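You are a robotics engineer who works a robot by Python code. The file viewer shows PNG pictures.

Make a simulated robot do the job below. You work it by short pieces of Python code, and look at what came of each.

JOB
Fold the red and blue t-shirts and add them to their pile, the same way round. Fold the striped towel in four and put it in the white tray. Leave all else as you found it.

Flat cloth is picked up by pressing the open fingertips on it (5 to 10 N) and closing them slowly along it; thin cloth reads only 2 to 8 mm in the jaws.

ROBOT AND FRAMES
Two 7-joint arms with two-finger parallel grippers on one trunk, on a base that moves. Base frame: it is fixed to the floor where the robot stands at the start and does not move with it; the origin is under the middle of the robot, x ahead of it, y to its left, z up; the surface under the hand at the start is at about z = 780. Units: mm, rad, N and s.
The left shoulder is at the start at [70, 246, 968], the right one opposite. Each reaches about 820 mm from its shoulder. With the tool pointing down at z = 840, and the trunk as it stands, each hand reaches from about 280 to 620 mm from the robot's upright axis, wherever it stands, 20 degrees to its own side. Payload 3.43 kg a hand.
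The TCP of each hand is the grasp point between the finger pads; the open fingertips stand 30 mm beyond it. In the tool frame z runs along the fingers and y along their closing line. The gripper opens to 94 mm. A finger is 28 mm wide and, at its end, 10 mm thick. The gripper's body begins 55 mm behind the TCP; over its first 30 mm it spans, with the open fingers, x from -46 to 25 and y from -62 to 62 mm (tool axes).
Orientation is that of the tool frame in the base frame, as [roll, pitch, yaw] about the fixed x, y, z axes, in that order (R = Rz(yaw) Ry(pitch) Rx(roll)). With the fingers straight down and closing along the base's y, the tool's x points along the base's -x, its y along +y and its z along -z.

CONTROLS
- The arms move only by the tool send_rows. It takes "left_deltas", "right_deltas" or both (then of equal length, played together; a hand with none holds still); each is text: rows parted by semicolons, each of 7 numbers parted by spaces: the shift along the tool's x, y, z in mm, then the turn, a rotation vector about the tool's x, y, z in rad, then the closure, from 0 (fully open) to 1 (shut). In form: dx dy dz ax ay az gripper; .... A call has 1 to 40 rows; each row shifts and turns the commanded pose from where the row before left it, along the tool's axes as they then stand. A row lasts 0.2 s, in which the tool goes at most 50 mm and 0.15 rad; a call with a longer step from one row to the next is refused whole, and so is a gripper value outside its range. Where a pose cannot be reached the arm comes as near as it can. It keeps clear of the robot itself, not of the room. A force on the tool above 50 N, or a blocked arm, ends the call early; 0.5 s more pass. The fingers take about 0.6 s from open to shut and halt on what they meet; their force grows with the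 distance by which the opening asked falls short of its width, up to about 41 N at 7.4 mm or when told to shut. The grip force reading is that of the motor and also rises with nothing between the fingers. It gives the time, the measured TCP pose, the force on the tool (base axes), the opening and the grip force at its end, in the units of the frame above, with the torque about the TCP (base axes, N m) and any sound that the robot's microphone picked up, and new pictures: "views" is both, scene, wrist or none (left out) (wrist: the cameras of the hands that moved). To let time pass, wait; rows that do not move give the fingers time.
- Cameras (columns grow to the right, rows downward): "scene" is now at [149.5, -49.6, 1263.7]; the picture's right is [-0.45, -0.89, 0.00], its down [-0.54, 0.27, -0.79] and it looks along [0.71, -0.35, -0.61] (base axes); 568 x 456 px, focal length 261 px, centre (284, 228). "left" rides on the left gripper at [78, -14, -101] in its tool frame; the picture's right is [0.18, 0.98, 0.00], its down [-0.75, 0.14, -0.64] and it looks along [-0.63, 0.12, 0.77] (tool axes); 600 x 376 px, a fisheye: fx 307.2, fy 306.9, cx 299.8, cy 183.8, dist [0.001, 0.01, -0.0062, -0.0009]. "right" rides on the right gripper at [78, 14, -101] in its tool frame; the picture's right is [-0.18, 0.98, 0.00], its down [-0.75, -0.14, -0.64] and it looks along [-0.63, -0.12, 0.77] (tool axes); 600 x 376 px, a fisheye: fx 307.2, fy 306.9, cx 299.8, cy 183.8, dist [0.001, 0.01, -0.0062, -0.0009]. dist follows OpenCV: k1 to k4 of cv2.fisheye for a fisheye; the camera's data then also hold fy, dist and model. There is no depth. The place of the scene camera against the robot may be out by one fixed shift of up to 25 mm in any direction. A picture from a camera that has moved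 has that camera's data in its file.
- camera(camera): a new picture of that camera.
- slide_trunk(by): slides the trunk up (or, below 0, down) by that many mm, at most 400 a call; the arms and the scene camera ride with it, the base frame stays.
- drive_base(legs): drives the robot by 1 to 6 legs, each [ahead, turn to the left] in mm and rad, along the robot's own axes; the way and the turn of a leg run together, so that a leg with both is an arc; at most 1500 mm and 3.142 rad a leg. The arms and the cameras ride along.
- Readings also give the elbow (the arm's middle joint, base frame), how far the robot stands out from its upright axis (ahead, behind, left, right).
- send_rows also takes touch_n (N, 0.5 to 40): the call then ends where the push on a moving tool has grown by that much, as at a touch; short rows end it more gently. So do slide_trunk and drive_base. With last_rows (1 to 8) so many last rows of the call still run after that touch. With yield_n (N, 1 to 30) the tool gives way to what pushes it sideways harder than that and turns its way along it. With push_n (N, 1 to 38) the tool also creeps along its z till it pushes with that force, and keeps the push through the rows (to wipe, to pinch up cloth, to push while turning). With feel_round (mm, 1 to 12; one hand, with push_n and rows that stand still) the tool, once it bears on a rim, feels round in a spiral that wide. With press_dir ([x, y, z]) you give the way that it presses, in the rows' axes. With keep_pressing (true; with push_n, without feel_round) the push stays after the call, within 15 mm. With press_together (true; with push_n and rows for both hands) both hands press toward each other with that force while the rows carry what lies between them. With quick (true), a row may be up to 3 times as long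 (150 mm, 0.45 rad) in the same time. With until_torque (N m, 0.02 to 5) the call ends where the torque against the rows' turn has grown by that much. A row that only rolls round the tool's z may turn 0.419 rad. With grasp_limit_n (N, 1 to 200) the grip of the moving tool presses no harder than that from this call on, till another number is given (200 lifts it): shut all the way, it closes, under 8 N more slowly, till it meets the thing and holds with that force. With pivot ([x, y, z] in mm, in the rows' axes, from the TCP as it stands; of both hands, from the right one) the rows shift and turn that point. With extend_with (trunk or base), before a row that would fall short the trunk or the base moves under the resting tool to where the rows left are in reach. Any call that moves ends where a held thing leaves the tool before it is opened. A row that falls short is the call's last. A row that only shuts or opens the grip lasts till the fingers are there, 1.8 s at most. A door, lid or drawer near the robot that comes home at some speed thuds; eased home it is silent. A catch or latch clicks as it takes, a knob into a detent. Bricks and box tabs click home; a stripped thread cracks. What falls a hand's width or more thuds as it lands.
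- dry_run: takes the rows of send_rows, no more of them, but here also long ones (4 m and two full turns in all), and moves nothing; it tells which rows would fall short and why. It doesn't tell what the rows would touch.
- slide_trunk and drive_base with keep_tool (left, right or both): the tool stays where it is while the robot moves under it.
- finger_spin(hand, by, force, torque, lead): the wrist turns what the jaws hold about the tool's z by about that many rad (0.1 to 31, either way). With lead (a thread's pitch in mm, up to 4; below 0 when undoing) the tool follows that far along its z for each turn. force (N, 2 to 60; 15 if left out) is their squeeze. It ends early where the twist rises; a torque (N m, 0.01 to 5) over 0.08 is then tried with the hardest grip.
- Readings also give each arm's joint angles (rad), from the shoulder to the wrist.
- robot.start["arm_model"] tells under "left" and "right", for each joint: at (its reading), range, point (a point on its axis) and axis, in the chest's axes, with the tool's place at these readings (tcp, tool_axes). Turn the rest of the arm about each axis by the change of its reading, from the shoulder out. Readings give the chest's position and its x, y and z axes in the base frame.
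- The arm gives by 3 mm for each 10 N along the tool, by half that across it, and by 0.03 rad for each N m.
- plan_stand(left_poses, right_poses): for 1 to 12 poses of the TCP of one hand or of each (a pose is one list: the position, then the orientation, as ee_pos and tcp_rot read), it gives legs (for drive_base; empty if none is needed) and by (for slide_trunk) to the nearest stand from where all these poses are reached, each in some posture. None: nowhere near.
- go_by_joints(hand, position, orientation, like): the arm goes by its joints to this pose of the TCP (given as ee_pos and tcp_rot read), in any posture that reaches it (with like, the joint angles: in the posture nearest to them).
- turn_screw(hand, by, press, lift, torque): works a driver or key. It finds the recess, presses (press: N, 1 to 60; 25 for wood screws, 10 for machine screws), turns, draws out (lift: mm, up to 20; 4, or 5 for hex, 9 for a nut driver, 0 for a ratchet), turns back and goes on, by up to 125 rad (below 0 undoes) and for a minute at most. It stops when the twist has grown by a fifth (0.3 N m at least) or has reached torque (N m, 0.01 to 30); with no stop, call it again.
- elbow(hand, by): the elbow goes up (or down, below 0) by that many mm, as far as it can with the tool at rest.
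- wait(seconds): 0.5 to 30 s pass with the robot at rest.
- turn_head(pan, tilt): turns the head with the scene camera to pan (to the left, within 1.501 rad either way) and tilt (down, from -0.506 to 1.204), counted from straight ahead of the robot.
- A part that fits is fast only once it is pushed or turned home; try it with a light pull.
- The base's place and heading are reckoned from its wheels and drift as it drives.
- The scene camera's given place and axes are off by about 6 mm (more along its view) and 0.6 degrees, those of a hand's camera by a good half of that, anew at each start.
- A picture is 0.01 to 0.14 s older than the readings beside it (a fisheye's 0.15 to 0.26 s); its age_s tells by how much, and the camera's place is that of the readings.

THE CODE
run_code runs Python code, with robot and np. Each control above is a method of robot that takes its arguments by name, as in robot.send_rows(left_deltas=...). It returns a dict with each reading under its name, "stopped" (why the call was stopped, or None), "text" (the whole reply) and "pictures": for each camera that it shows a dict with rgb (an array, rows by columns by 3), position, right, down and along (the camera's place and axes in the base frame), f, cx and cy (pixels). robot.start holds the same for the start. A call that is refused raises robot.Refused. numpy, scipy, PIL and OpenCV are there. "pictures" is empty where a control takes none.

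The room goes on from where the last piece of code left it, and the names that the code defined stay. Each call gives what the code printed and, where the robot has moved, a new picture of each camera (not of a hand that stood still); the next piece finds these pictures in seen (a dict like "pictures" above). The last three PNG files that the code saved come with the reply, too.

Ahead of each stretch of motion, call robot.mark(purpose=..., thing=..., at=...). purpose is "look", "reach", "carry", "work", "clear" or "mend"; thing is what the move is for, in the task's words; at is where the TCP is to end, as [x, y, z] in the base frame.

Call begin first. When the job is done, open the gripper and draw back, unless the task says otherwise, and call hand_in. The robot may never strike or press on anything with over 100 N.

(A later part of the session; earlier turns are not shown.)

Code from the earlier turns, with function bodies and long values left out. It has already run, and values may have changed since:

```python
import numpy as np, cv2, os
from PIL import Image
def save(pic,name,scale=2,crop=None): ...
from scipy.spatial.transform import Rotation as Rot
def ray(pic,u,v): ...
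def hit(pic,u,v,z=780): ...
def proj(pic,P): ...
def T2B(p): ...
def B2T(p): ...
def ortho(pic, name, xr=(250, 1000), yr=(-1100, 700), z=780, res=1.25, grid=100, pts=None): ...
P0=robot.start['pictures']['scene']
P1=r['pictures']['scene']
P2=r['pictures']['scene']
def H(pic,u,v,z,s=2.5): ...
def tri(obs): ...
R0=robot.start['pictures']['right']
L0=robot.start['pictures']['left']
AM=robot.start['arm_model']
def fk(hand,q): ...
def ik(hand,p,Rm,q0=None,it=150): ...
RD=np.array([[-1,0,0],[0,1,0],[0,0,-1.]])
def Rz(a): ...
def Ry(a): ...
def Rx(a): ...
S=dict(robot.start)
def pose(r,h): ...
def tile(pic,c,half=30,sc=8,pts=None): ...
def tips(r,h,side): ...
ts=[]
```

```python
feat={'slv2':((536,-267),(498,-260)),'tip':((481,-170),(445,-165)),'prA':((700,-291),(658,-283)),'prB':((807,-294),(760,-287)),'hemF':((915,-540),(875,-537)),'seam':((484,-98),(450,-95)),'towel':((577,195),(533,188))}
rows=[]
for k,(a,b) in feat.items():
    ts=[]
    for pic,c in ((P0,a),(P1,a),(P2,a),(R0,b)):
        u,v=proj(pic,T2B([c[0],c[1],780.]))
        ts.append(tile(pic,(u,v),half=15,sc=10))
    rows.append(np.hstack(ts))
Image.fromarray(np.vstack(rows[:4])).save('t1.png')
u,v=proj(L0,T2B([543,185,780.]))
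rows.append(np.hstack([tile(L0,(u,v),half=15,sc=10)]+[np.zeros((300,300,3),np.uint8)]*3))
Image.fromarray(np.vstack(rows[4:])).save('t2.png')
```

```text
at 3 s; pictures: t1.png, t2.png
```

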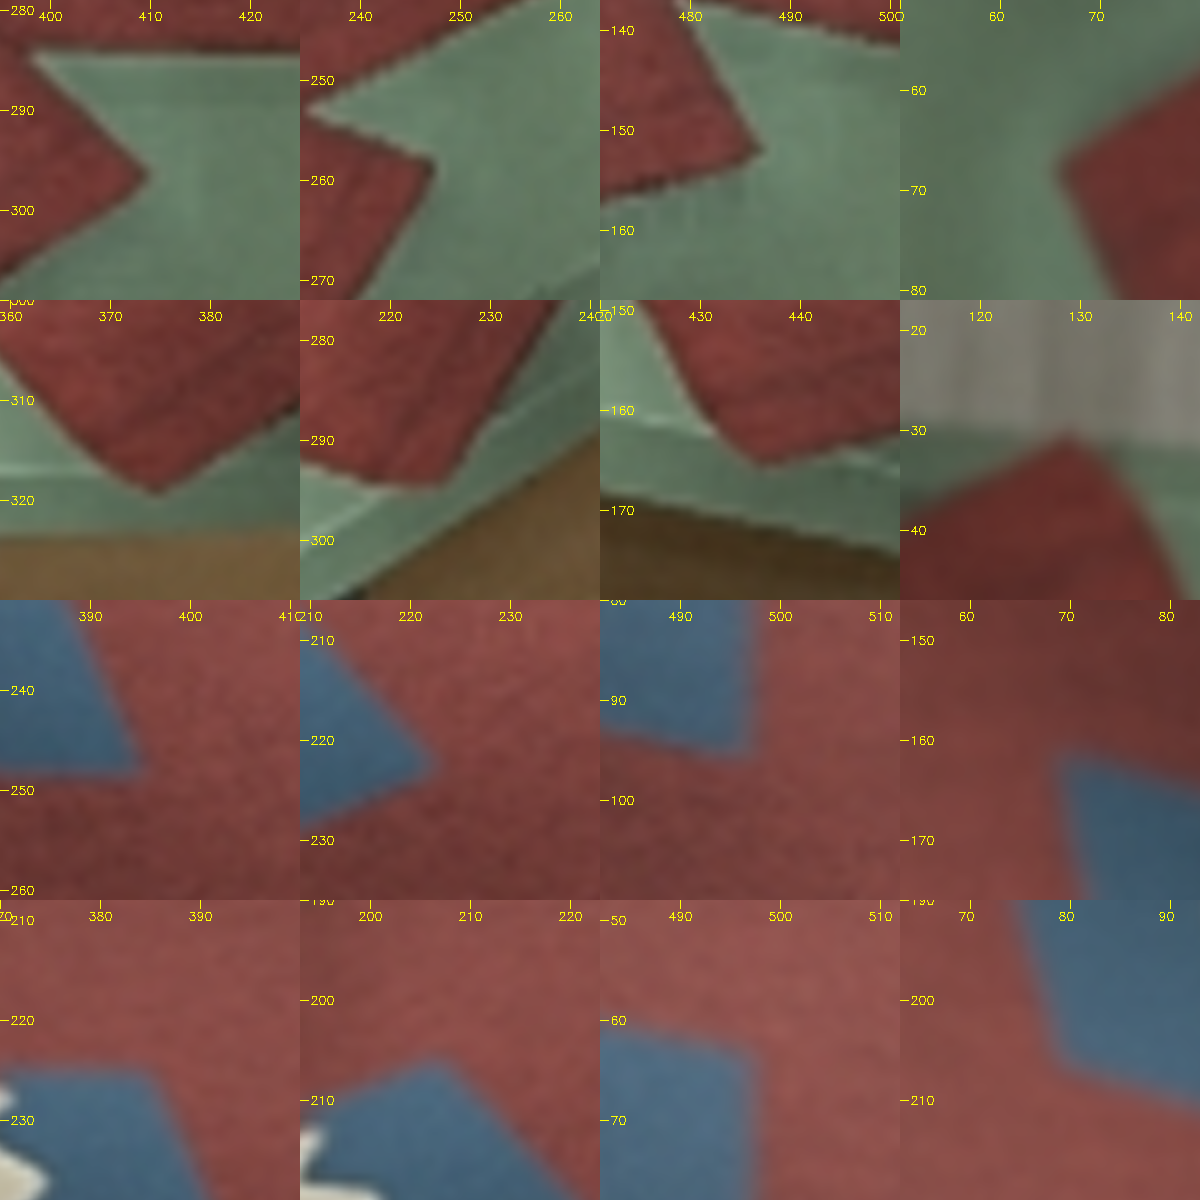

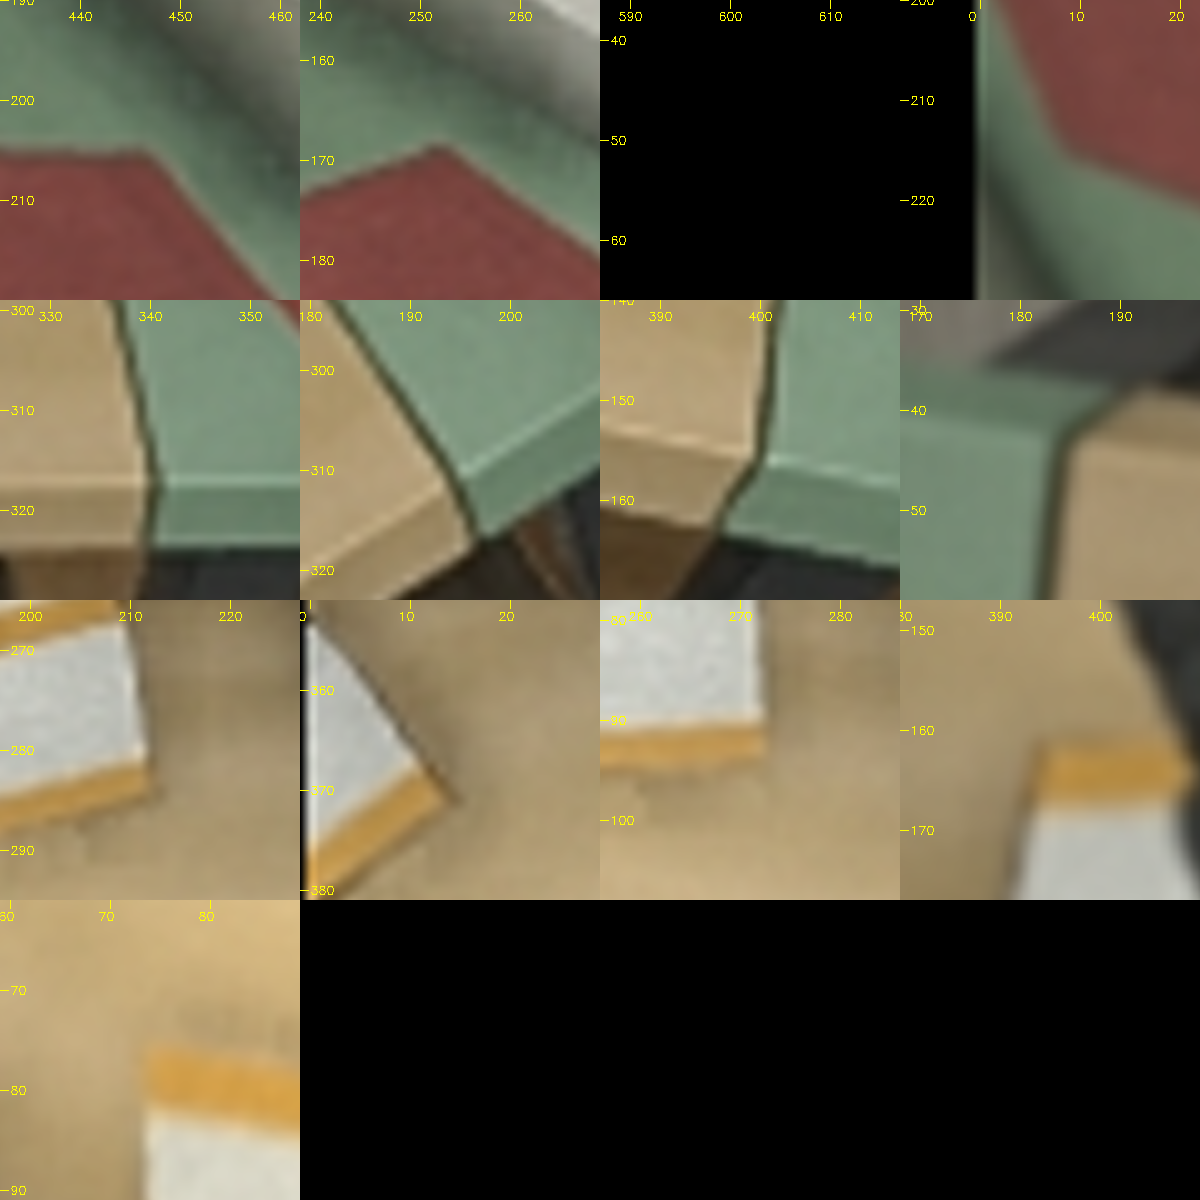

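```python
from scipy.optimize import least_squares
# planar features: (height above table, observations)
OBS=[
 (4,[(P0,'scene',410,296.6),(P1,'scene',247.8,258.3),(P2,'scene',487.4,152.2),(R0,'right',65.7,67.5)]),
 (4,[(P0,'scene',395.6,248.5),(P1,'scene',222.7,223),(P2,'scene',497.4,96),(R0,'right',68.6,161)]),
 (4,[(P0,'scene',385.3,225),(P1,'scene',207,205.7),(P2,'scene',497.8,63),(R0,'right',79,206.3)]),
 (4,[(P0,'scene',447.3,205),(P1,'scene',252.3,168.3),(R0,'right',8.8,215.6)]),
 (0,[(P0,'scene',340.4,317.3),(P1,'scene',194.2,311),(P2,'scene',400,156.2),(R0,'right',184.2,43.2)]),
 (None,[(P0,'scene',212,281),(P1,'scene',11.2,367.3),(P2,'scene',272.3,90),(R0,'right',393.3,167.8),(L0,'left',73.6,81.5)]),
]
def tp(r,h,x,y): p,R=pose(r,h); return p+R@np.array([x,y,30.])
KN=[(P0,'scene',tp(S,'right',14,49),258,281),(P0,'scene',tp(S,'right',14,-49),317,258),(P0,'scene',tp(S,'right',-14,-49),308,248),
    (P1,'scene',tp(S,'right',14,49),51,336),(P1,'scene',tp(S,'right',14,-49),125,273),(P2,'scene',tp(S,'right',14,49),333,76),(P2,'scene',tp(S,'right',14,-49),409,65),
    (P2,'scene',tp(S,'left',14,-49),82,27),
    (R0,'right',tp(S,'right',14,-49),195,124),(R0,'right',tp(S,'right',-14,-49),213,167),(R0,'right',tp(S,'right',14,49),398,88),(R0,'right',tp(S,'right',-14,49),398,142),
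    (L0,'left',tp(S,'left',14,-49),198,107),(L0,'left',tp(S,'left',14,49),385,138)]
def corr(pic,cam,c,head=None):
    q=dict(pic); A=np.array([pic['right'],pic['down'],pic['along']],float).T
    o={'scene':3,'right':9,'left':15}[cam]
    pos=np.array(pic['position'],float)+A@c[o:o+3]
    if cam=='scene': pos=pos+Rz(pic.get('heading',0.))@c[0:3]
    A=A@Rot.from_rotvec(c[o+3:o+6]).as_matrix()
    q.update(position=pos,right=A[:,0],down=A[:,1],along=A[:,2]); return q
def resid(x):
    c=x[:21]; zt=x[21]; k=22; res=[]
    for hgt,obs in OBS:
        P=x[k:k+3]; k+=3
        if hgt is not None: res.append((P[2]-zt-hgt)/2)
        for pic,cam,u,v in obs:
            a,b=proj(corr(pic,cam,c),P); res+= [(a-u)/0.6,(b-v)/0.6]
    for pic,cam,P,u,v in KN:
        a,b=proj(corr(pic,cam,c),P); s=1.5 if cam=='scene' else 4; res+= [(a-u)/s,(b-v)/s]
    res+=list(c[:3]/15)+list(c[3:6]/[3,3,6])+list(c[6:9]/0.007)
    for o in (9,15): res+=list(c[o:o+3]/[2,2,3])+list(c[o+3:o+6]/0.004)
    res.append((zt-780)/5)
    return np.array(res,float)
x0=np.r_[np.zeros(21),780,np.concatenate([hit(o[0][0],o[0][2],o[0][3]) for _,o in OBS])]
sol=least_squares(resid,x0,loss='soft_l1',x_scale='jac')
CAL=sol.x[:21]; print(CAL[:6],CAL[6:9]*1000,CAL[9:12],CAL[12:15]*1000,CAL[15:18],CAL[18:21]*1000,'zt',sol.x[21]); print(resid(sol.x))
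print(B2T(sol.x[22:].reshape(-1,3)))
ortho(corr(P0,'scene',CAL),'o0.png',xr=(400,1200),yr=(-900,550),res=1,z=sol.x[21]);
```

```text
[-13.6  13.   -9.9  -2.2  -0.9   6.5] [-9.7  5.  -4.1] [0.4 1.3 3.8] [-1.7  9.5  0.3] [ 3.4 -3.6 -1.4] [0.8 2.7 0.5] zt 778.7624672836461
[-0.   0.4 -0.2 -0.4 -0.1  0.   0.1  0.2 -0.1  0.1  0.2  0.   0.5 -0.3 -0.5 -0.2  0.  -0.1  0.1 -0.2  0.2  0.1 -0.1  0.   0.3 -0.   0.3  0.  -0.   0.1  0.1
 -0.1  0.   0.  -0.3  0.5  0.2 -0.1  0.2  0.2 -0.7  0.2 -0.1  0.2  0.  -0.2 -0.2  0.9  0.3  0.4  0.   0.2  0.  -0.2 -0.4 -0.2  0.4 -0.4 -0.3  0.1  0.1 -0.2
 -0.1 -0.4  0.  -0.7  0.  -0.7  0.9 -0.2  0.2 -0.2  0.4 -1.1  0.7 -0.9 -0.4 -0.3 -0.7  2.2 -0.4 -0.9  0.9 -0.7 -0.7 -0.3  1.1 -1.4  0.7 -0.6  0.2  0.6  1.3
 -0.4  2.4  0.1  1.7 -1.8 -0.5  0.2  0.7  0.1 -0.2]
[[ 500.1 -249.   782.7]
 [ 654.3 -269.5  783. ]
 [ 756.2 -272.8  783. ]
 [ 866.8 -511.8  782.8]
 [ 451.2  -89.2  778.1]
 [ 539.4  190.9  785.8]]
at 3 s; pictures: o0.png
```

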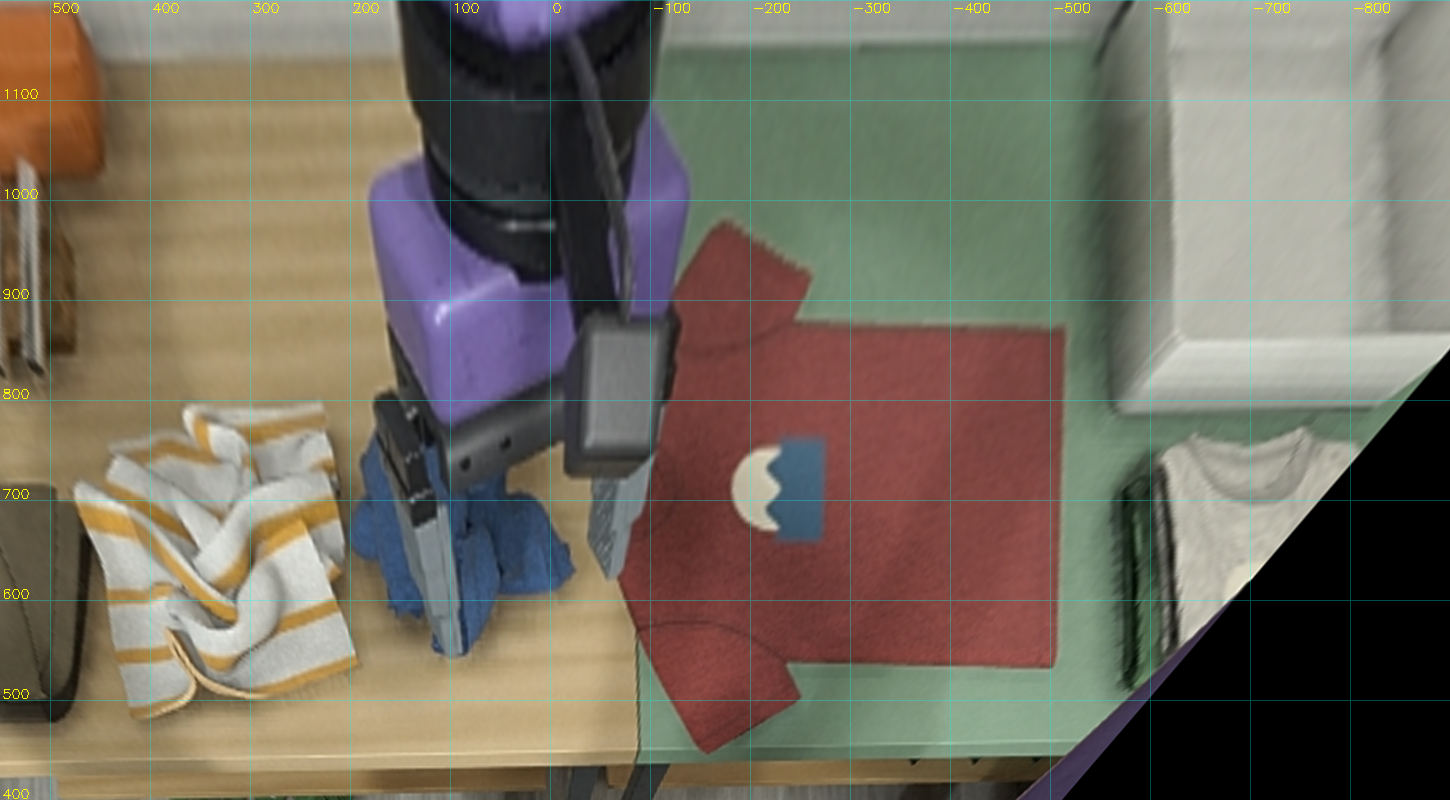

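```python
TH=-0.452; ZT=779.
def upd(r):
    for k,v in r.items():
        if k not in('pictures','text'): S[k]=v
    return r
def fix(pic,cam):
    q=dict(pic); q['heading']=S['robot x, y, heading'][2]; q['raw']=dict(q); return corr(q,cam,CAL)
def cam(name):
    r=robot.camera(camera=name); return fix(r['pictures'][name],name)
def base():
    x,y,h=S['robot x, y, heading']; p=B2T([x,y,0.]); return np.array([p[0],p[1],h-TH])
C0,C1,C2=[corr(p,'scene',CAL) for p in (P0,P1,P2)]
print('legs',H(C2,810,625,0),H(C2,852,635,0),'base',base())
robot.mark(purpose='reach',thing='red t-shirt',at=list(T2B([606,-485,1000.])))
upd(robot.slide_trunk(by=150))
b=base(); goal=np.array([195,-285.]); d=goal-b[:2]; hd=np.arctan2(d[1],d[0]); print(hd,np.linalg.norm(d))
upd(robot.turn_head(pan=0.0,tilt=0.72))
r=upd(robot.drive_base(legs=[[0,float(hd-b[2])]])); print(r['text'])
C3=fix(r['pictures']['scene'],'scene'); save(C3,'s.png',2.5); print(base())
```

```text
legs [476.9 -56.1   0. ] [ 477.8 -137.1    0. ] base [ 4.9 -2.5  0.5]
-0.9784257090585683 340.49732419521484
clock: 11.1
left_ee_pos: [280.2, -463.4, 1169.7]
left_tcp_rot: [-3.138, 0.002, 1.693]
left_contact_force: [-0.3, 0.3, 0.2]
left_ft_torque: [-0.04, -0.05, 0.0]
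left_gripper_width: 94.1
left_finger_force: 0.0
left_joint angles: [2.646, 0.607, 0.782, 1.55, -0.124, -1.953, 1.241]
left_elbow: [416.0, -158.0, 1328.0]
right_ee_pos: [-115.4, -407.2, 1144.8]
right_tcp_rot: [-3.138, 0.0, 1.691]
right_contact_force: [-0.1, -0.1, -0.6]
right_ft_torque: [0.02, -0.03, -0.03]
right_gripper_width: 94.1
right_finger_force: 0.1
right_joint angles: [2.637, 0.784, 1.042, 1.974, -0.182, -1.95, 1.634]
right_elbow: [-406.0, -242.0, 1306.0]
trunk travel left (down, up): [-698.0, 142.0]
robot x, y, heading: [-3.7, -0.8, -1.444]
stands out: [550.0, 270.0, 480.0, 510.0]
chest position: [0.4, -0.0, 1118.0]
chest axes: [[0.1212, -0.9926, 0.0], [0.9926, 0.1212, -0.0004], [0.0004, 0.0, 1.0]]
head pan, tilt: [0.0, 0.723]
[-3.  -2.3 -1. ]
at 11 s; pictures: scene, right, left, s.png
```

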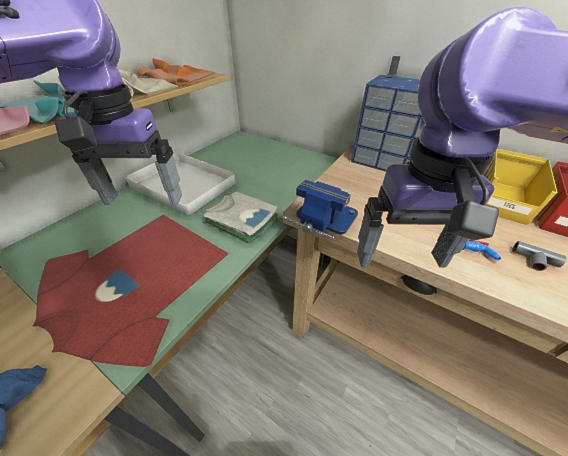

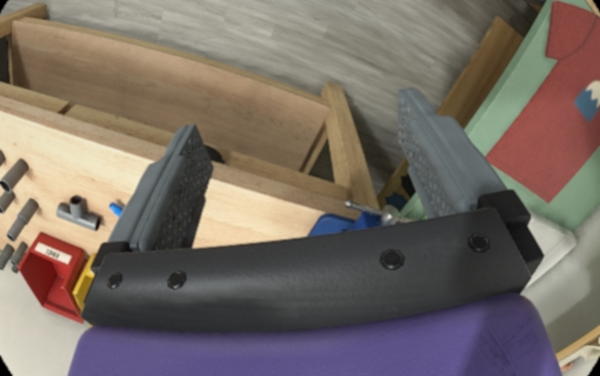

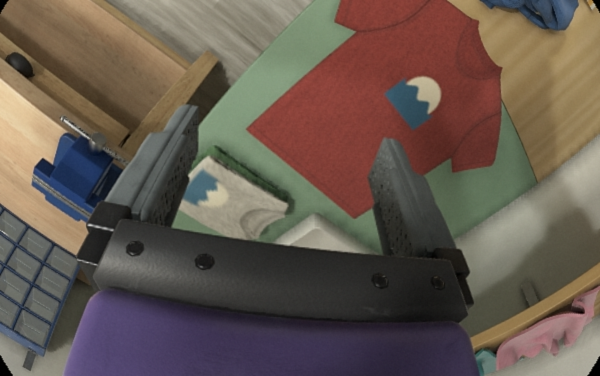

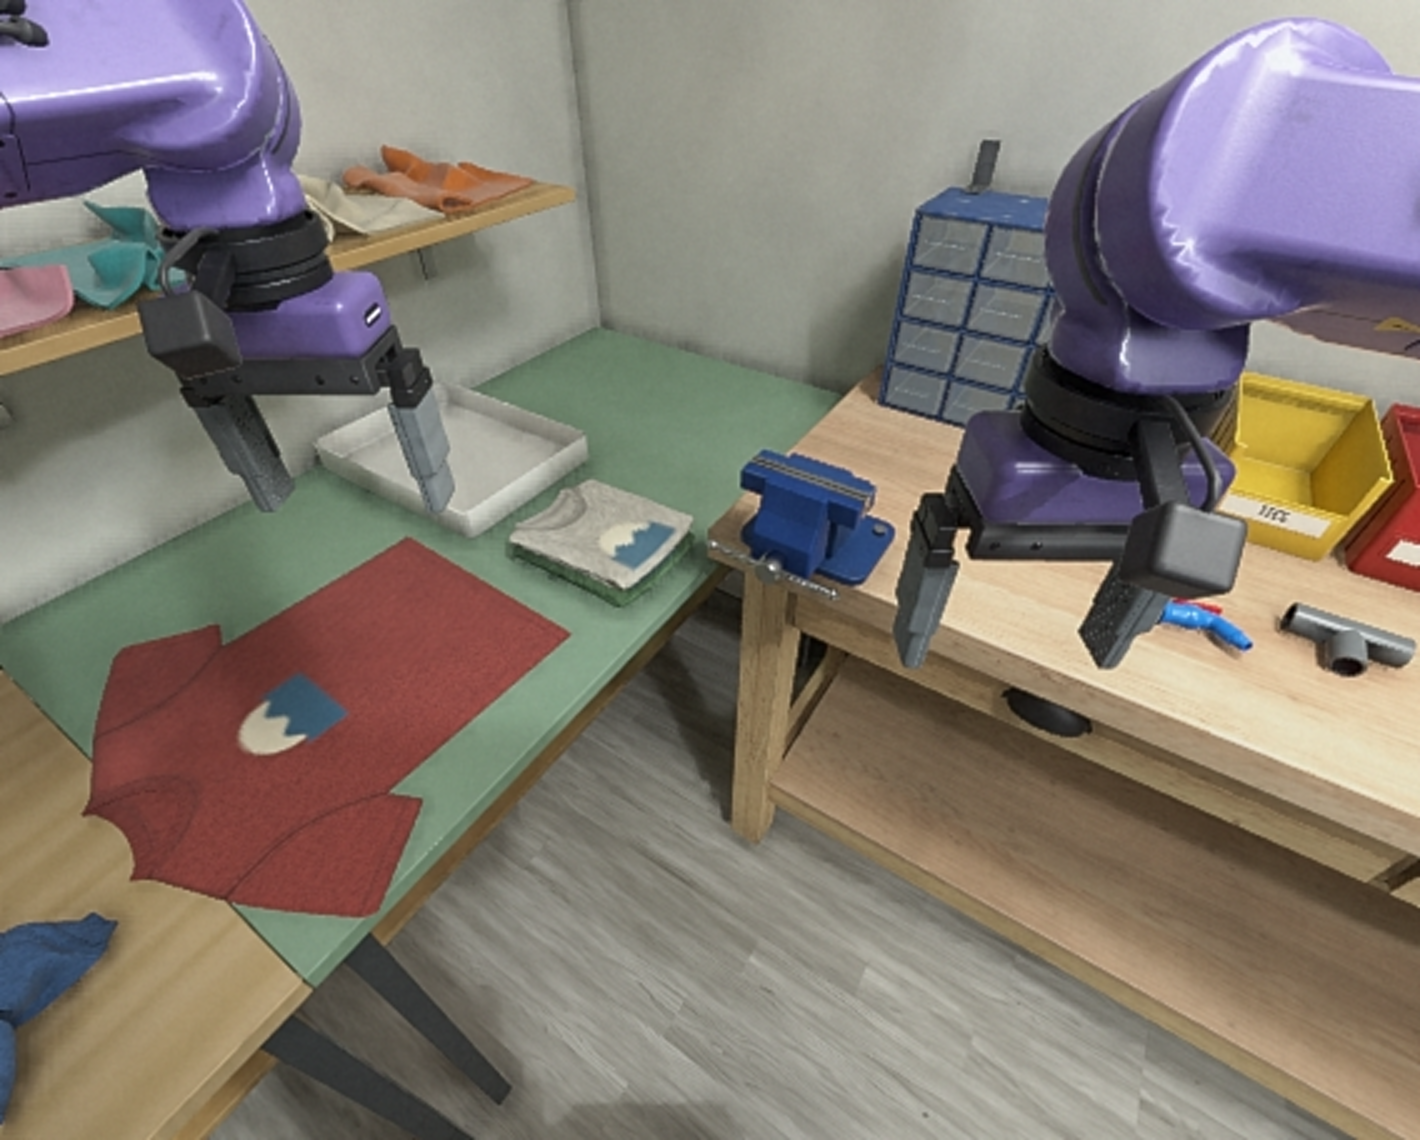

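```python
def q(u,v,s=2.5): return (u/s-0.5+0.5/s,v/s-0.5+0.5/s)
L3=fix(seen['left'],'left'); R3=fix(seen['right'],'right')
print('bench foot',H(C3,752,845,0),H(C3,733,828,0))
print('vise knob',tri([(C3,*q(768,571)),(C1,*q(1040,486)),(L3,97,143)]))
print('vise handle end',tri([(C3,*q(834,594)),(C1,*q(1130,519)),(L3,63,121),(R3,348,203)]))
print('vise top',tri([(C3,*q(757,456)),(C1,*q(1045,355))]),tri([(C3,*q(873,488)),(C1,*q(1204,397))]))
print('shelf end',tri([(C3,*q(574,190)),(C1,*q(863,86))]))
print('tray corner',tri([(C3,*q(466,517)),(C1,*q(692,407)),(C0,*q(1202,518)),(L3,316,214)]))
print('pile neck',tri([(C3,*q(516,521)),(C0,470+298/8-.44,190+283/8-.44)]),tri([(C3,*q(563,489)),(C0,470+570/8-.44,190+272/8-.44),(L3,287,215)]))
print('pile corner',tri([(C3,*q(626,588)),(L3,208,156)]))
print('hem',tri([(C3,*q(571,634)),(L3,246,129),(C0,*q(1286,716))]))
for z in (880,900): print(H(C3,708,530,z),H(C3,1419,815,z))
ortho(C3,'o0.png',xr=(400,1200),yr=(-1000,100),res=1,z=ZT+3);
ortho(C3,'o1.png',xr=(450,850),yr=(-900,-500),res=.5,z=ZT+40,grid=50);
```

```text
bench foot [ 368.4 -724.     0. ] [ 423.2 -734.3    0. ]
vise knob (array([ 316.9, -599.7,  918.1]), [9.673735131044019, 10.249606850187194, 2.347895629001493])
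vise handle end (array([ 241.6, -614.8,  910.9]), [12.170330645190358, 10.638868630150059, 1.91714980309752, 3.980646787619835])
vise top (array([ 376.8, -665.8, 1005.4]), [8.125474743266958, 8.125474743267098]) (array([ 243.2, -667.3, 1012.7]), [8.247834841203943, 8.247834841203971])
shelf end (array([ 820.2, -896.3, 1172.2]), [5.842639436588182, 5.84263943658801])
tray corner (array([ 710.4, -507.3,  873.4]), [12.191782964797252, 8.078560784555549, 8.582594783219045, 7.399417722097982])
pile neck (array([ 701.1, -578.4,  832.8]), [8.645490694157147, 8.645490694157102]) (array([ 640.3, -575.9,  888.2]), [32.89096299094107, 16.661336175966593, 43.182008041936605])
pile corner (array([ 485.8, -544. ,  853.8]), [2.1437650265372774, 2.1437650265371957])
hem (array([ 515.1, -481.6,  806.3]), [9.303213339211643, 5.104503390593191, 7.887113810517333])
[ 445.9 -661.2  880. ] [-259.8 -666.5  880. ]
[ 432.2 -640.   900. ] [-246.  -645.1  900. ]
at 11 s; pictures: o0.png, o1.png
```

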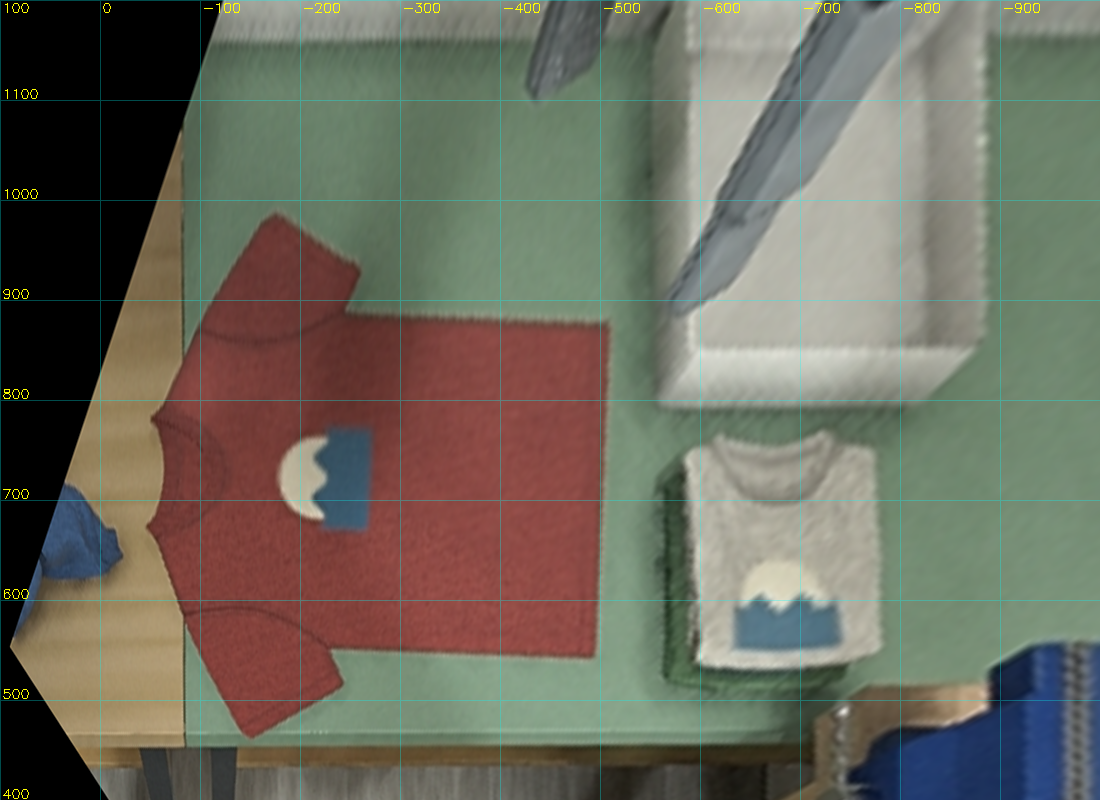

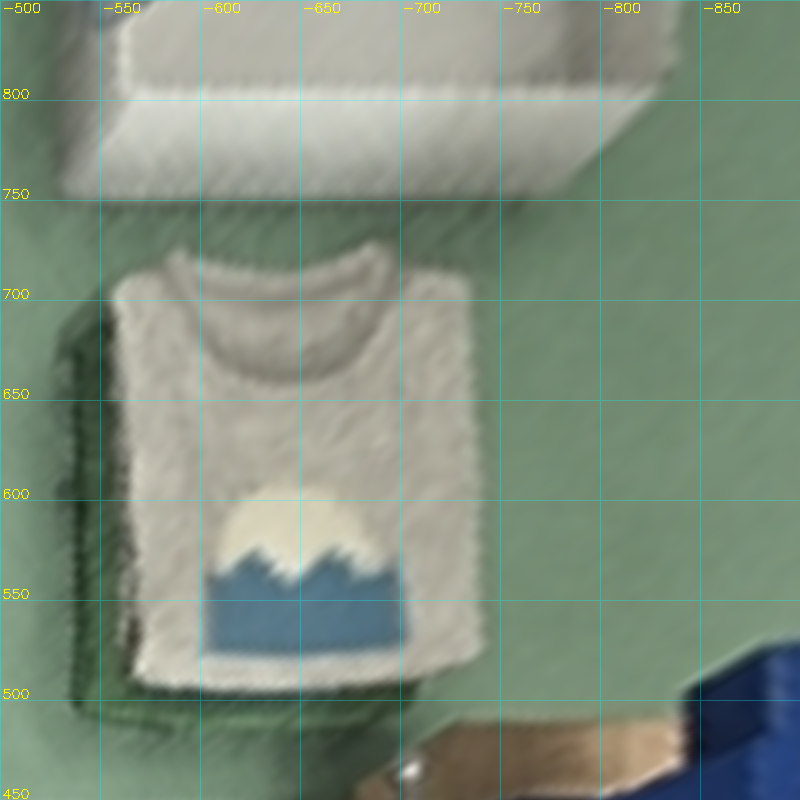

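```python
def plane(pic,a,b):
    n=np.cross(ray(pic,*a),ray(pic,*b)); n/=np.linalg.norm(n); return B2T(n),B2T(np.array(pic['position']))
def edge(pls,Y):
    A=np.array([[n[0],n[2]] for n,o in pls]); b=np.array([n@o-n[1]*Y for n,o in pls]); return np.linalg.lstsq(A,b,rcond=None)[0]
pa=plane(C3,q(0,374),q(574,200)); pb=plane(C0,q(0,197),q(600,198)); pc=plane(L3,(474,336),(598,265)); pd=plane(C1,q(690,113),q(863,98))
for Y in(-200,-400): print(edge([pa,pb],Y),edge([pb,pc],Y),edge([pa,pc],Y),edge([pa,pd],Y))
print('pile corner',tri([(C3,*q(626,588)),(L3,208,156)]),'hem',tri([(C3,*q(571,634)),(L3,246,129)]),tri([(C3,*q(409,538)),(L3,355,218)]))
print('vise knob',tri([(C3,*q(768,571)),(L3,97,143),(R3,388,213)]),'tray',tri([(C3,*q(466,517)),(L3,316,214)]))
save(L3,'l.png',2.3)
ortho(L3,'o1.png',xr=(400,1200),yr=(-1000,100),res=1,z=ZT+3);
```

```text
[ 886.  1141.9] [ 798.1 1154.9] [1328.7 1001.6] [ 846.6 1154.5]
[ 884.6 1142.7] [ 780.7 1158. ] [1407.4  977. ] [ 851.1 1153.4]
pile corner (array([ 485.8, -544. ,  853.8]), [2.1437650265372774, 2.1437650265371957]) hem (array([ 508.8, -469.5,  829.2]), [4.459060210949259, 4.459060210949431]) (array([ 774.3, -463.4,  859.7]), [5.267483796042058, 5.267483796041907])
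vise knob (array([ 319.6, -609.4,  908.9]), [11.515415978412706, 4.408420585356945, 8.10240193287196]) tray (array([ 660. , -470.4,  928.7]), [3.5992262861774504, 3.599226286177468])
at 11 s; pictures: l.png, o1.png
```

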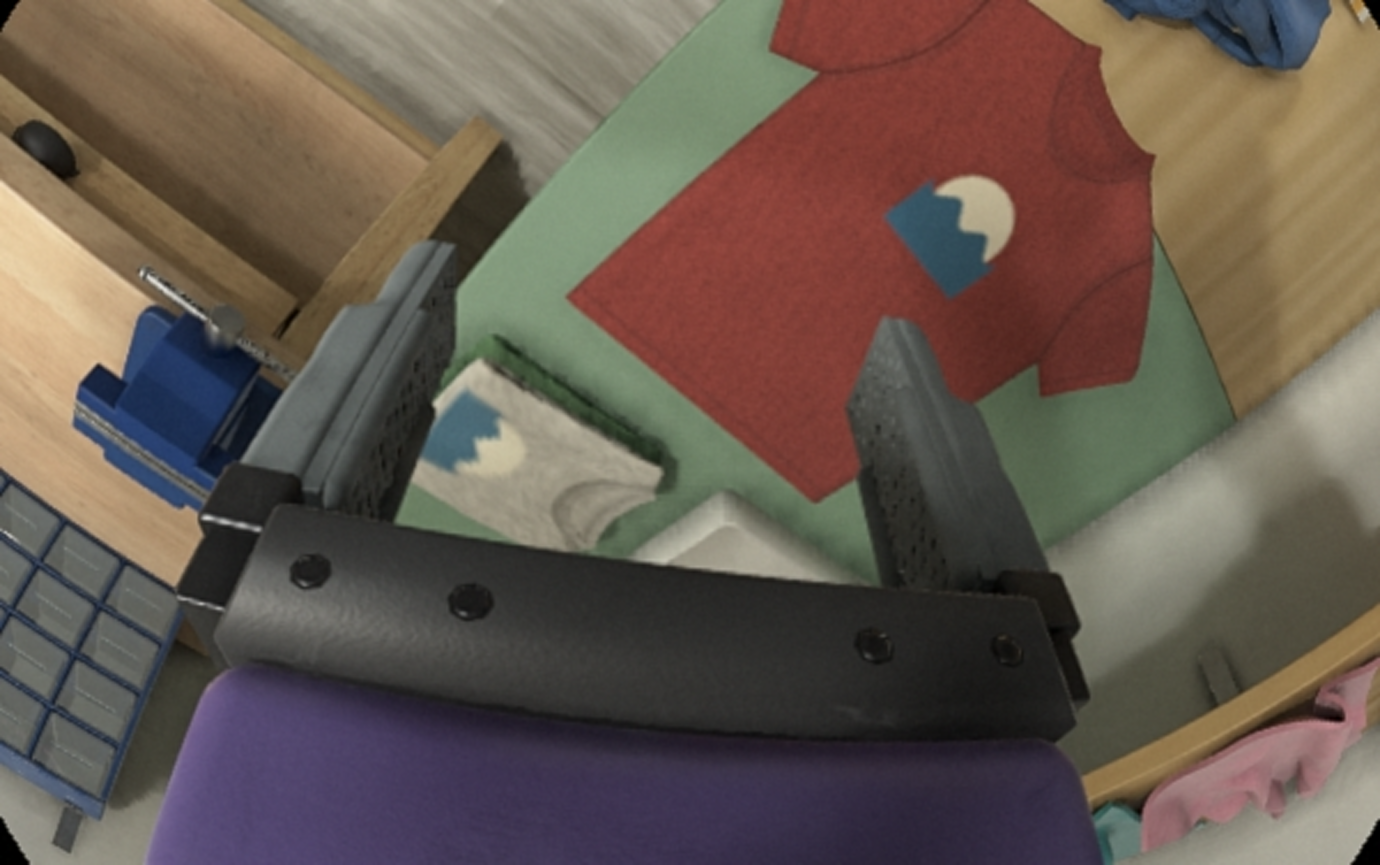

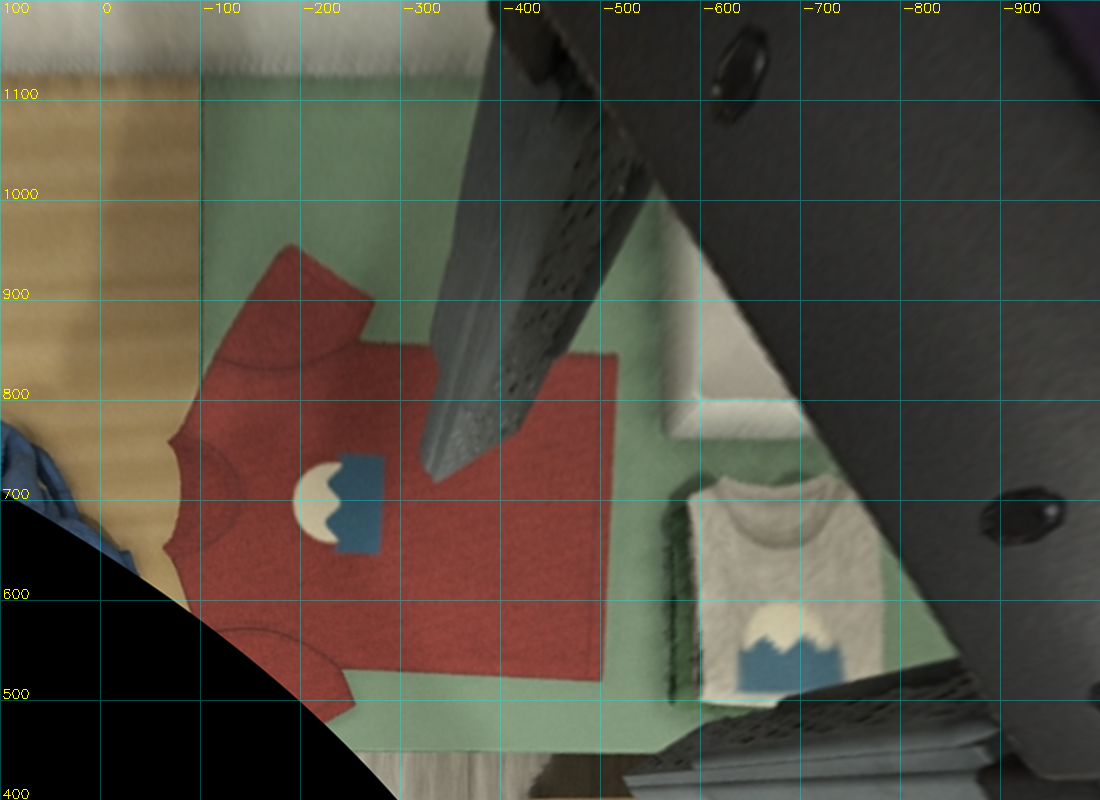

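```python
P3,l3,r3=C3['raw'],L3['raw'],R3['raw']
OBS+= [(4,[(P3,'scene',*q(571,634)),(l3,'left',*q(567,297,2.3))]),
       (4,[(P3,'scene',*q(409,538)),(l3,'left',*q(817,503,2.3))]),
       (4,[(P3,'scene',*q(422,798)),(l3,'left',*q(769,51,2.3))]),
       (4,[(P3,'scene',*q(219,624)),(l3,'left',*q(1040,397,2.3))]),
       (4,[(P3,'scene',*q(83,812)),(l3,'left',*q(1156,155,2.3))]),
       (4,[(P3,'scene',*q(131,881)),(l3,'left',*q(1102,47,2.3))]),
       (4,[(P3,'scene',*q(347,713)),(l3,'left',*q(886,216,2.3))]),
       (4,[(P3,'scene',*q(301,673)),(l3,'left',*q(952,298,2.3))]),
       (None,[(P3,'scene',*q(768,571)),(l3,'left',*q(226,326,2.3))]),
       (None,[(P3,'scene',*q(837,595)),(l3,'left',*q(142,273,2.3)),(r3,'right',347,203)])]
KN+=[(P3,'scene',tp(S,'right',14,49),*q(922,665)),(P3,'scene',tp(S,'right',14,-49),*q(1098,669)),(P3,'scene',tp(S,'right',-14,-49),*q(1080,633)),(P3,'scene',tp(S,'left',14,49),*q(274,511)),(P3,'scene',tp(S,'left',-14,49),*q(293,487))]
for mode in (1,0):
    def corr(pic,cam,c):
        q=dict(pic); A=np.array([pic['right'],pic['down'],pic['along']],float).T
        o={'scene':3,'right':9,'left':15}[cam]
        pos=np.array(pic['position'],float)+A@c[o:o+3]
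        if cam=='scene': pos=pos+Rz(mode*pic.get('heading',0.))@c[0:3]
        A=A@Rot.from_rotvec(c[o+3:o+6]).as_matrix()
        q.update(position=pos,right=A[:,0],down=A[:,1],along=A[:,2]); return q
    x0=np.r_[CAL,779,np.concatenate([hit(o[0][0],o[0][2],o[0][3]) for _,o in OBS])]
    sol=least_squares(resid,x0,loss='soft_l1',x_scale='jac'); c=sol.x[:21]
    print(mode,sol.cost,c[:6],c[6:9]*1000,c[9:12],c[12:15]*1000,c[15:18],c[18:21]*1000,'zt',sol.x[21])
CAL=c; print(B2T(sol.x[22:].reshape(-1,3)))
C0,C1,C2,C3=[corr(p,'scene',CAL) for p in (P0,P1,P2,P3)]; L3=corr(l3,'left',CAL)
pa=plane(C3,q(0,374),q(574,200)); pb=plane(C0,q(0,197),q(600,198)); pc=plane(L3,q(1100,790,2.3),q(1379,628,2.3)); pd=plane(C1,q(690,113),q(863,98))
for Y in(-200,-400): print(edge([pa,pb],Y),edge([pb,pc],Y),edge([pa,pc],Y),edge([pa,pd],Y))
print('legs',H(C3,503,1103,0),H(C2,852,635,0),'bench foot',H(C3,752,845,0))
```

```text
1 60.370305544314746 [ -1.1   3.6 -20.9  -3.5   1.9   0.6] [-9.8  6.3 -5.8] [0.1 0.8 6.1] [-1.   5.7  3. ] [ 4.7 -2.7 -6.2] [ 3.2  7.4 -1.8] zt 791.954039387352
0 22.750644468107406 [ -6.4   9.  -16.6  -2.8   0.1   3.8] [-9.3  5.1 -4.4] [0.2 0.8 7. ] [-3.2  9.4  1.2] [ 4.3 -2.9 -5.8] [ 1.1  3.6 -0.8] zt 782.2865560022758
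[[ 496.3 -249.   786.2]
 [ 647.2 -270.7  786.7]
 [ 747.  -275.1  786.7]
 [ 852.7 -510.4  786.5]
 [ 450.2  -91.8  781.5]
 [ 541.4  183.1  787. ]
 [ 519.8 -497.3  786.6]
 [ 846.  -512.1  786.2]
 [ 495.1 -252.8  786.6]
 [ 899.3 -271.1  786.3]
 [ 757.2  -63.9  786.7]
 [ 650.9  -57.9  785.4]
 [ 647.2 -274.7  786.4]
 [ 743.7 -279.   786.2]
 [ 314.2 -611.7  907.6]
 [ 235.9 -616.6  908.9]]
[ 853.7 1142. ] [ 952.1 1127.6] [ 639.2 1210. ] [ 818.7 1153.1]
[ 852.6 1142.8] [ 952.6 1128.2] [ 634.3 1212. ] [ 823.2 1152.1]
legs [ 480.4 -127.9    0. ] [ 483.2 -136.8    0. ] bench foot [ 353.3 -732.9    0. ]
at 11 s; pictures: none, as the robot has not moved
```

```python
ZT=781.
b=base(); print(b)
dist=(-285-b[1])/np.sin(b[2]); print(dist,b[0]+dist*np.cos(b[2]))
robot.mark(purpose='reach',thing='red t-shirt',at=list(T2B([610,-485,1000.])))
r=upd(robot.drive_base(legs=[[float(dist),0],[0,float(-b[2])]])); print(r['text'],base())
C=fix(r['pictures']['scene'],'scene')
ortho(C,'o0.png',xr=(350,1150),yr=(-900,400),res=1,z=ZT+4);
```

```text
[-3.  -2.3 -1. ]
337.66214879470334 181.72782209515702
clock: 16.0
left_ee_pos: [579.1, -352.8, 1169.4]
left_tcp_rot: [-3.14, 0.002, 2.681]
left_contact_force: [-0.3, 0.6, 0.2]
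left_ft_torque: [-0.09, -0.04, 0.0]
left_gripper_width: 94.1
left_finger_force: 0.0
left_joint angles: [2.648, 0.607, 0.78, 1.552, -0.126, -1.951, 1.241]
left_elbow: [400.0, -70.0, 1328.0]
right_ee_pos: [314.7, -652.0, 1144.6]
right_tcp_rot: [-3.14, 0.0, 2.677]
right_contact_force: [-0.3, 0.1, 0.3]
right_ft_torque: [-0.01, -0.03, 0.0]
right_gripper_width: 94.1
right_finger_force: 0.1
right_joint angles: [2.639, 0.782, 1.042, 1.974, -0.182, -1.948, 1.632]
right_elbow: [17.0, -803.0, 1307.0]
trunk travel left (down, up): [-698.0, 142.0]
robot x, y, heading: [38.7, -333.7, -0.467]
stands out: [550.0, 270.0, 470.0, 510.0]
chest position: [38.7, -331.1, 1118.0]
chest axes: [[0.8951, -0.4459, -0.0002], [0.4459, 0.8951, 0.0003], [0.0, -0.0004, 1.0]]
head pan, tilt: [0.0, 0.723] [ 180.6 -283.3   -0. ]
at 16 s; pictures: scene, right, left, o0.png
```

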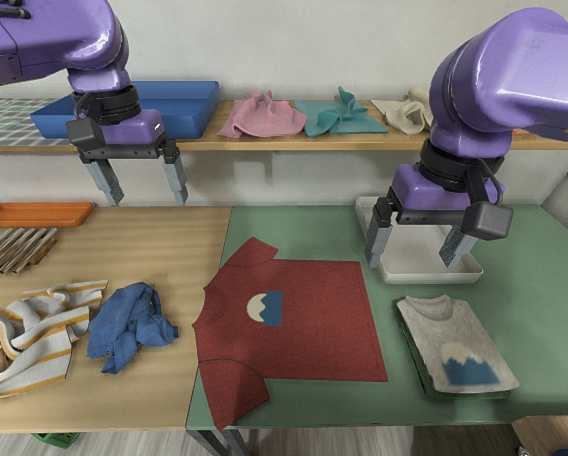

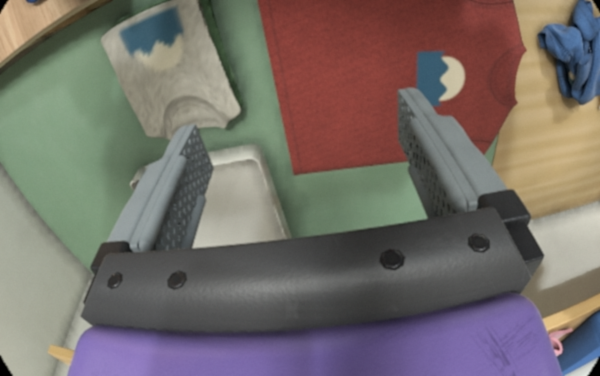

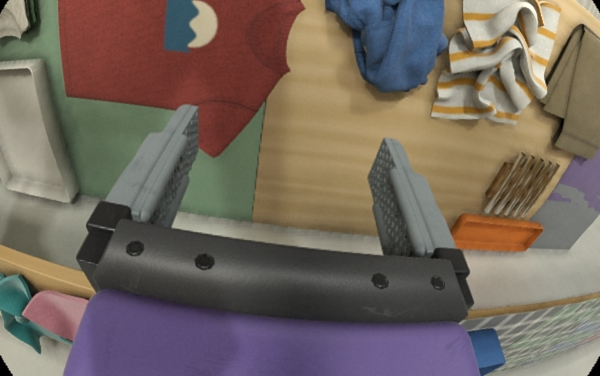

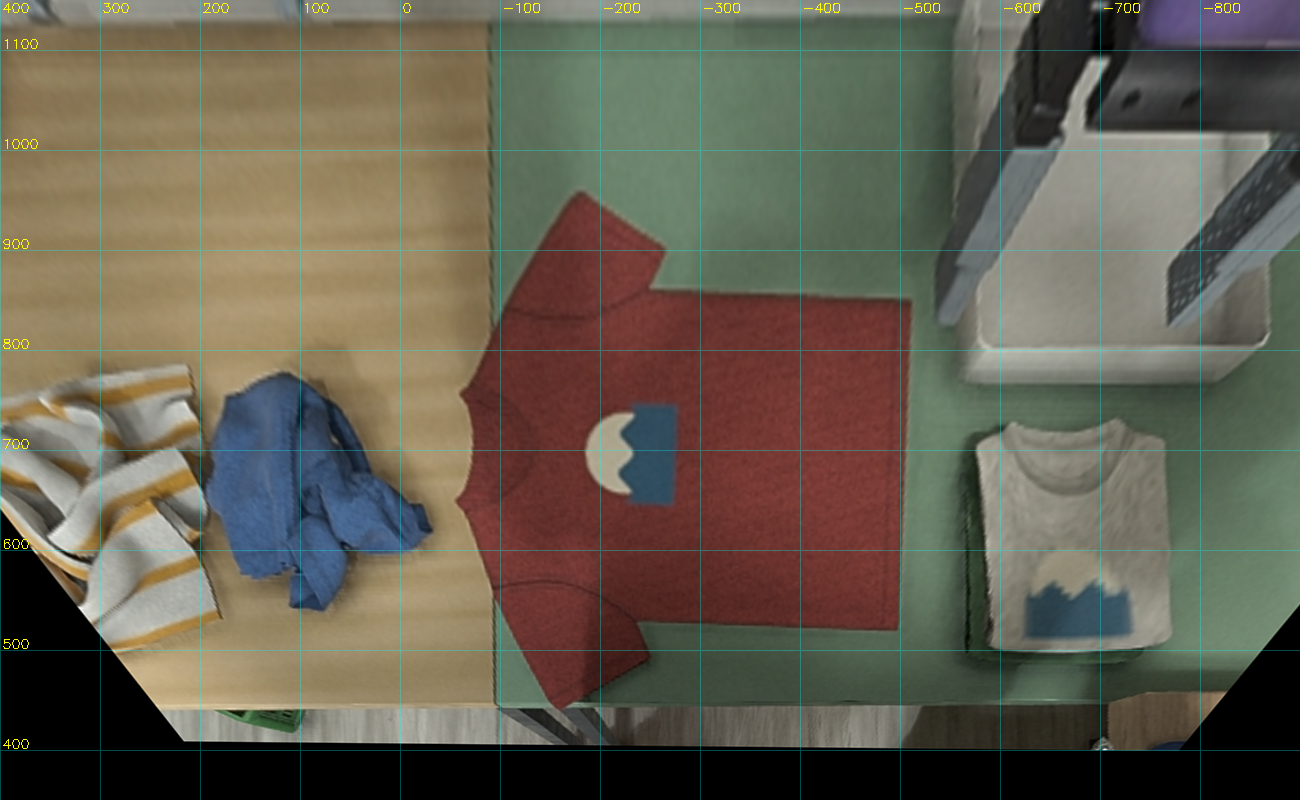

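```python
from scipy.interpolate import PchipInterpolator
from scipy.spatial.transform import Slerp
def G(w): return float(np.clip(1-w/94.,0,1))
GR={'left':0.,'right':0.}
def ori(yaw=0.,fwd=0.,left=0.):
    # table frame; fwd: fingers lean to +X, left: fingers lean to +Y
    return Rx(left)@Ry(-fwd)@Rz(yaw)@RD
def tpose(h):
    p,R=pose(S,h); R=Rz(-TH)@R; return B2T(p)+30*R[:,2],R      # fingertip point, orientation (table frame)
def W(X,Y,h,R,w): return (np.array([X,Y,ZT+h],float),R,G(w))
def plan(ways,v=40.,w=0.12,ease=True,nmin=1):
    hands=list(ways); seq={h:[(*tpose(h),GR[h])]+list(ways[h]) for h in hands}; n=len(seq[hands[0]])
    d=[max(max(np.linalg.norm(seq[h][i+1][0]-seq[h][i][0])/v,Rot.from_matrix(seq[h][i+1][1]@seq[h][i][1].T).magnitude()/w,abs(seq[h][i+1][2]-seq[h][i][2])/0.3,0.05) for h in hands) for i in range(n-1)]
    s=np.r_[0,np.cumsum(d)]; N=max(nmin,int(np.ceil(s[-1]))+(2 if ease else 0))
    while True:
        wt=np.ones(N)
        if ease and N>=4: wt[[0,-1]]=0.35; wt[[1,-2]]=0.75
        t=np.clip(np.r_[0,np.cumsum(wt)]/wt.sum()*s[-1],0,s[-1]); out={}; ok=True; path={}
        for h in hands:
            P=PchipInterpolator(s,np.array([a[0] for a in seq[h]]))(t); Rs=Slerp(s,Rot.from_matrix([a[1] for a in seq[h]]))(t).as_matrix()
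            g=np.interp(t,s,[a[2] for a in seq[h]]); T=P-30*Rs[:,:,2]; rows=[]
            for i in range(N):
                dp=Rs[i].T@(T[i+1]-T[i]); da=Rot.from_matrix(Rs[i].T@Rs[i+1]).as_rotvec()
                if np.linalg.norm(dp)>49 or np.linalg.norm(da)>0.147: ok=False
                rows.append(np.r_[dp,da,g[i+1]])
            out[h]=rows; path[h]=(T,Rs)
        if ok: return out,path
        N+=1
def txt(rows): return ';'.join('%.2f %.2f %.2f %.4f %.4f %.4f %.3f'%tuple(r) for r in rows)
def status(hs=('left','right')):
    for h in hs:
        p,R=tpose(h); print(h,'tip',(p-[0,0,ZT]).round(1),'F',B2T(np.array(S[h+'_contact_force'])).round(1),'w',S[h+'_gripper_width'],'ff',S[h+'_finger_force'],'elb',B2T(np.array(S[h+'_elbow'])).round(0),'q',np.round(S[h+'_joint angles'],2).tolist())
def send(out,quiet=False,**kw):
    N=len(next(iter(out.values()))); k=int(np.ceil(N/40)); m=int(np.ceil(N/k))
    for i in range(0,N,m):
        r=upd(robot.send_rows(**{h+'_deltas':txt(out[h][i:i+m]) for h in out},**kw))
        for h in out: GR[h]=float(out[h][min(i+m,N)-1][6])
        extra=[l for l in r['text'].split('\n') if not l.startswith(('left_','right_','clock','trunk','robot x','stands','chest','head'))]
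        if r['stopped'] or extra: print('STOP' if r['stopped'] else '',r['stopped'],extra)
        if r['stopped']: break
    if not quiet: status(list(out))
    return r
def move(L=None,R=None,v=40.,w=0.12,ease=True,nmin=1,**kw):
    ways={h:x for h,x in(('left',L),('right',R)) if x}
    return send(plan(ways,v,w,ease,nmin)[0],**kw)
def dry(L=None,R=None,v=40.,w=0.12):
    ways={h:x for h,x in(('left',L),('right',R)) if x}; out=plan(ways,v,w)[0]
    N=len(next(iter(out.values())))
    if N>40: out=plan(ways,49,0.147,False)[0]
    print(N,robot.dry_run(**{h+'_deltas':txt(out[h][:40]) for h in out})['text'])
def mark(purpose,thing,wp): robot.mark(purpose=purpose,thing=thing,at=[round(float(x),1) for x in T2B(wp[0]-30*wp[1][:,2])])
OL=ori(-np.pi/2-0.04); OR=ori(np.pi/2-0.04)
Lw=[W(614,-88,45,OL,45)]; Rw=[W(598,-483,45,OR,45)]
dry(Lw,Rw)
dry(Lw+[W(440,-88,370,OL,45),W(815,-88,10,OL,45)],Rw+[W(440,-483,370,OR,45),W(815,-483,10,OR,45)],v=49)
Lc=fix(seen['left'],'left');Rc=fix(seen['right'],'right')
pa=plane(C,(100,151),(400,150)); pc=plane(Lc,(0,252),(80,279)); 
print(edge([pa,pb],-300),edge([pa,pc],-300),edge([pb,pc],-300))
```

```text
16 every row is in reach
64 every row is in reach
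[ 843.5 1143.8] [3830.  -271.6] [ 873.8 1139.4]
at 16 s; pictures: scene
```

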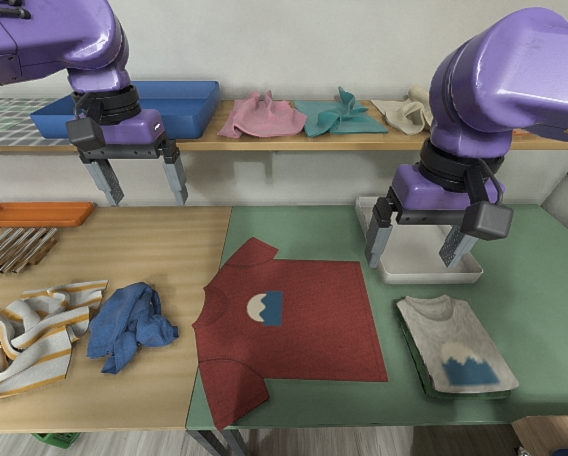

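```python
mark('reach','red t-shirt',Rw[0])
r=move(Lw,Rw,views='both')
Lc=fix(r['pictures']['left'],'left');Rc=fix(r['pictures']['right'],'right')
ortho(Lc,'o0.png',xr=(480,780),yr=(-300,0),res=.5,z=ZT+3,grid=50,pts=[(614,-88)]);
ortho(Rc,'o1.png',xr=(460,760),yr=(-580,-280),res=.5,z=ZT+3,grid=50,pts=[(598,-483)]);
```

```text
None ["left joints allow a turn about the tool's z of: [2.967, -4.712]", "right joints allow a turn about the tool's z of: [4.538, -3.142]"]
left tip [613.9 -87.6  44.2] F [-0.1 -0.   0. ] w 45.3 ff 0.1 elb [ 447.  175. 1174.] q [1.94, 0.9, 0.95, 2.06, -1.12, -1.38, -0.13]
right tip [ 597.8 -482.7   45.2] F [ 0.2 -0.1  0.2] w 46.0 ff 0.0 elb [ 426. -755. 1144.] q [1.77, 0.98, 1.13, 2.11, -1.17, -1.52, 0.01]
at 20 s; pictures: scene, right, left, o0.png, o1.png
```

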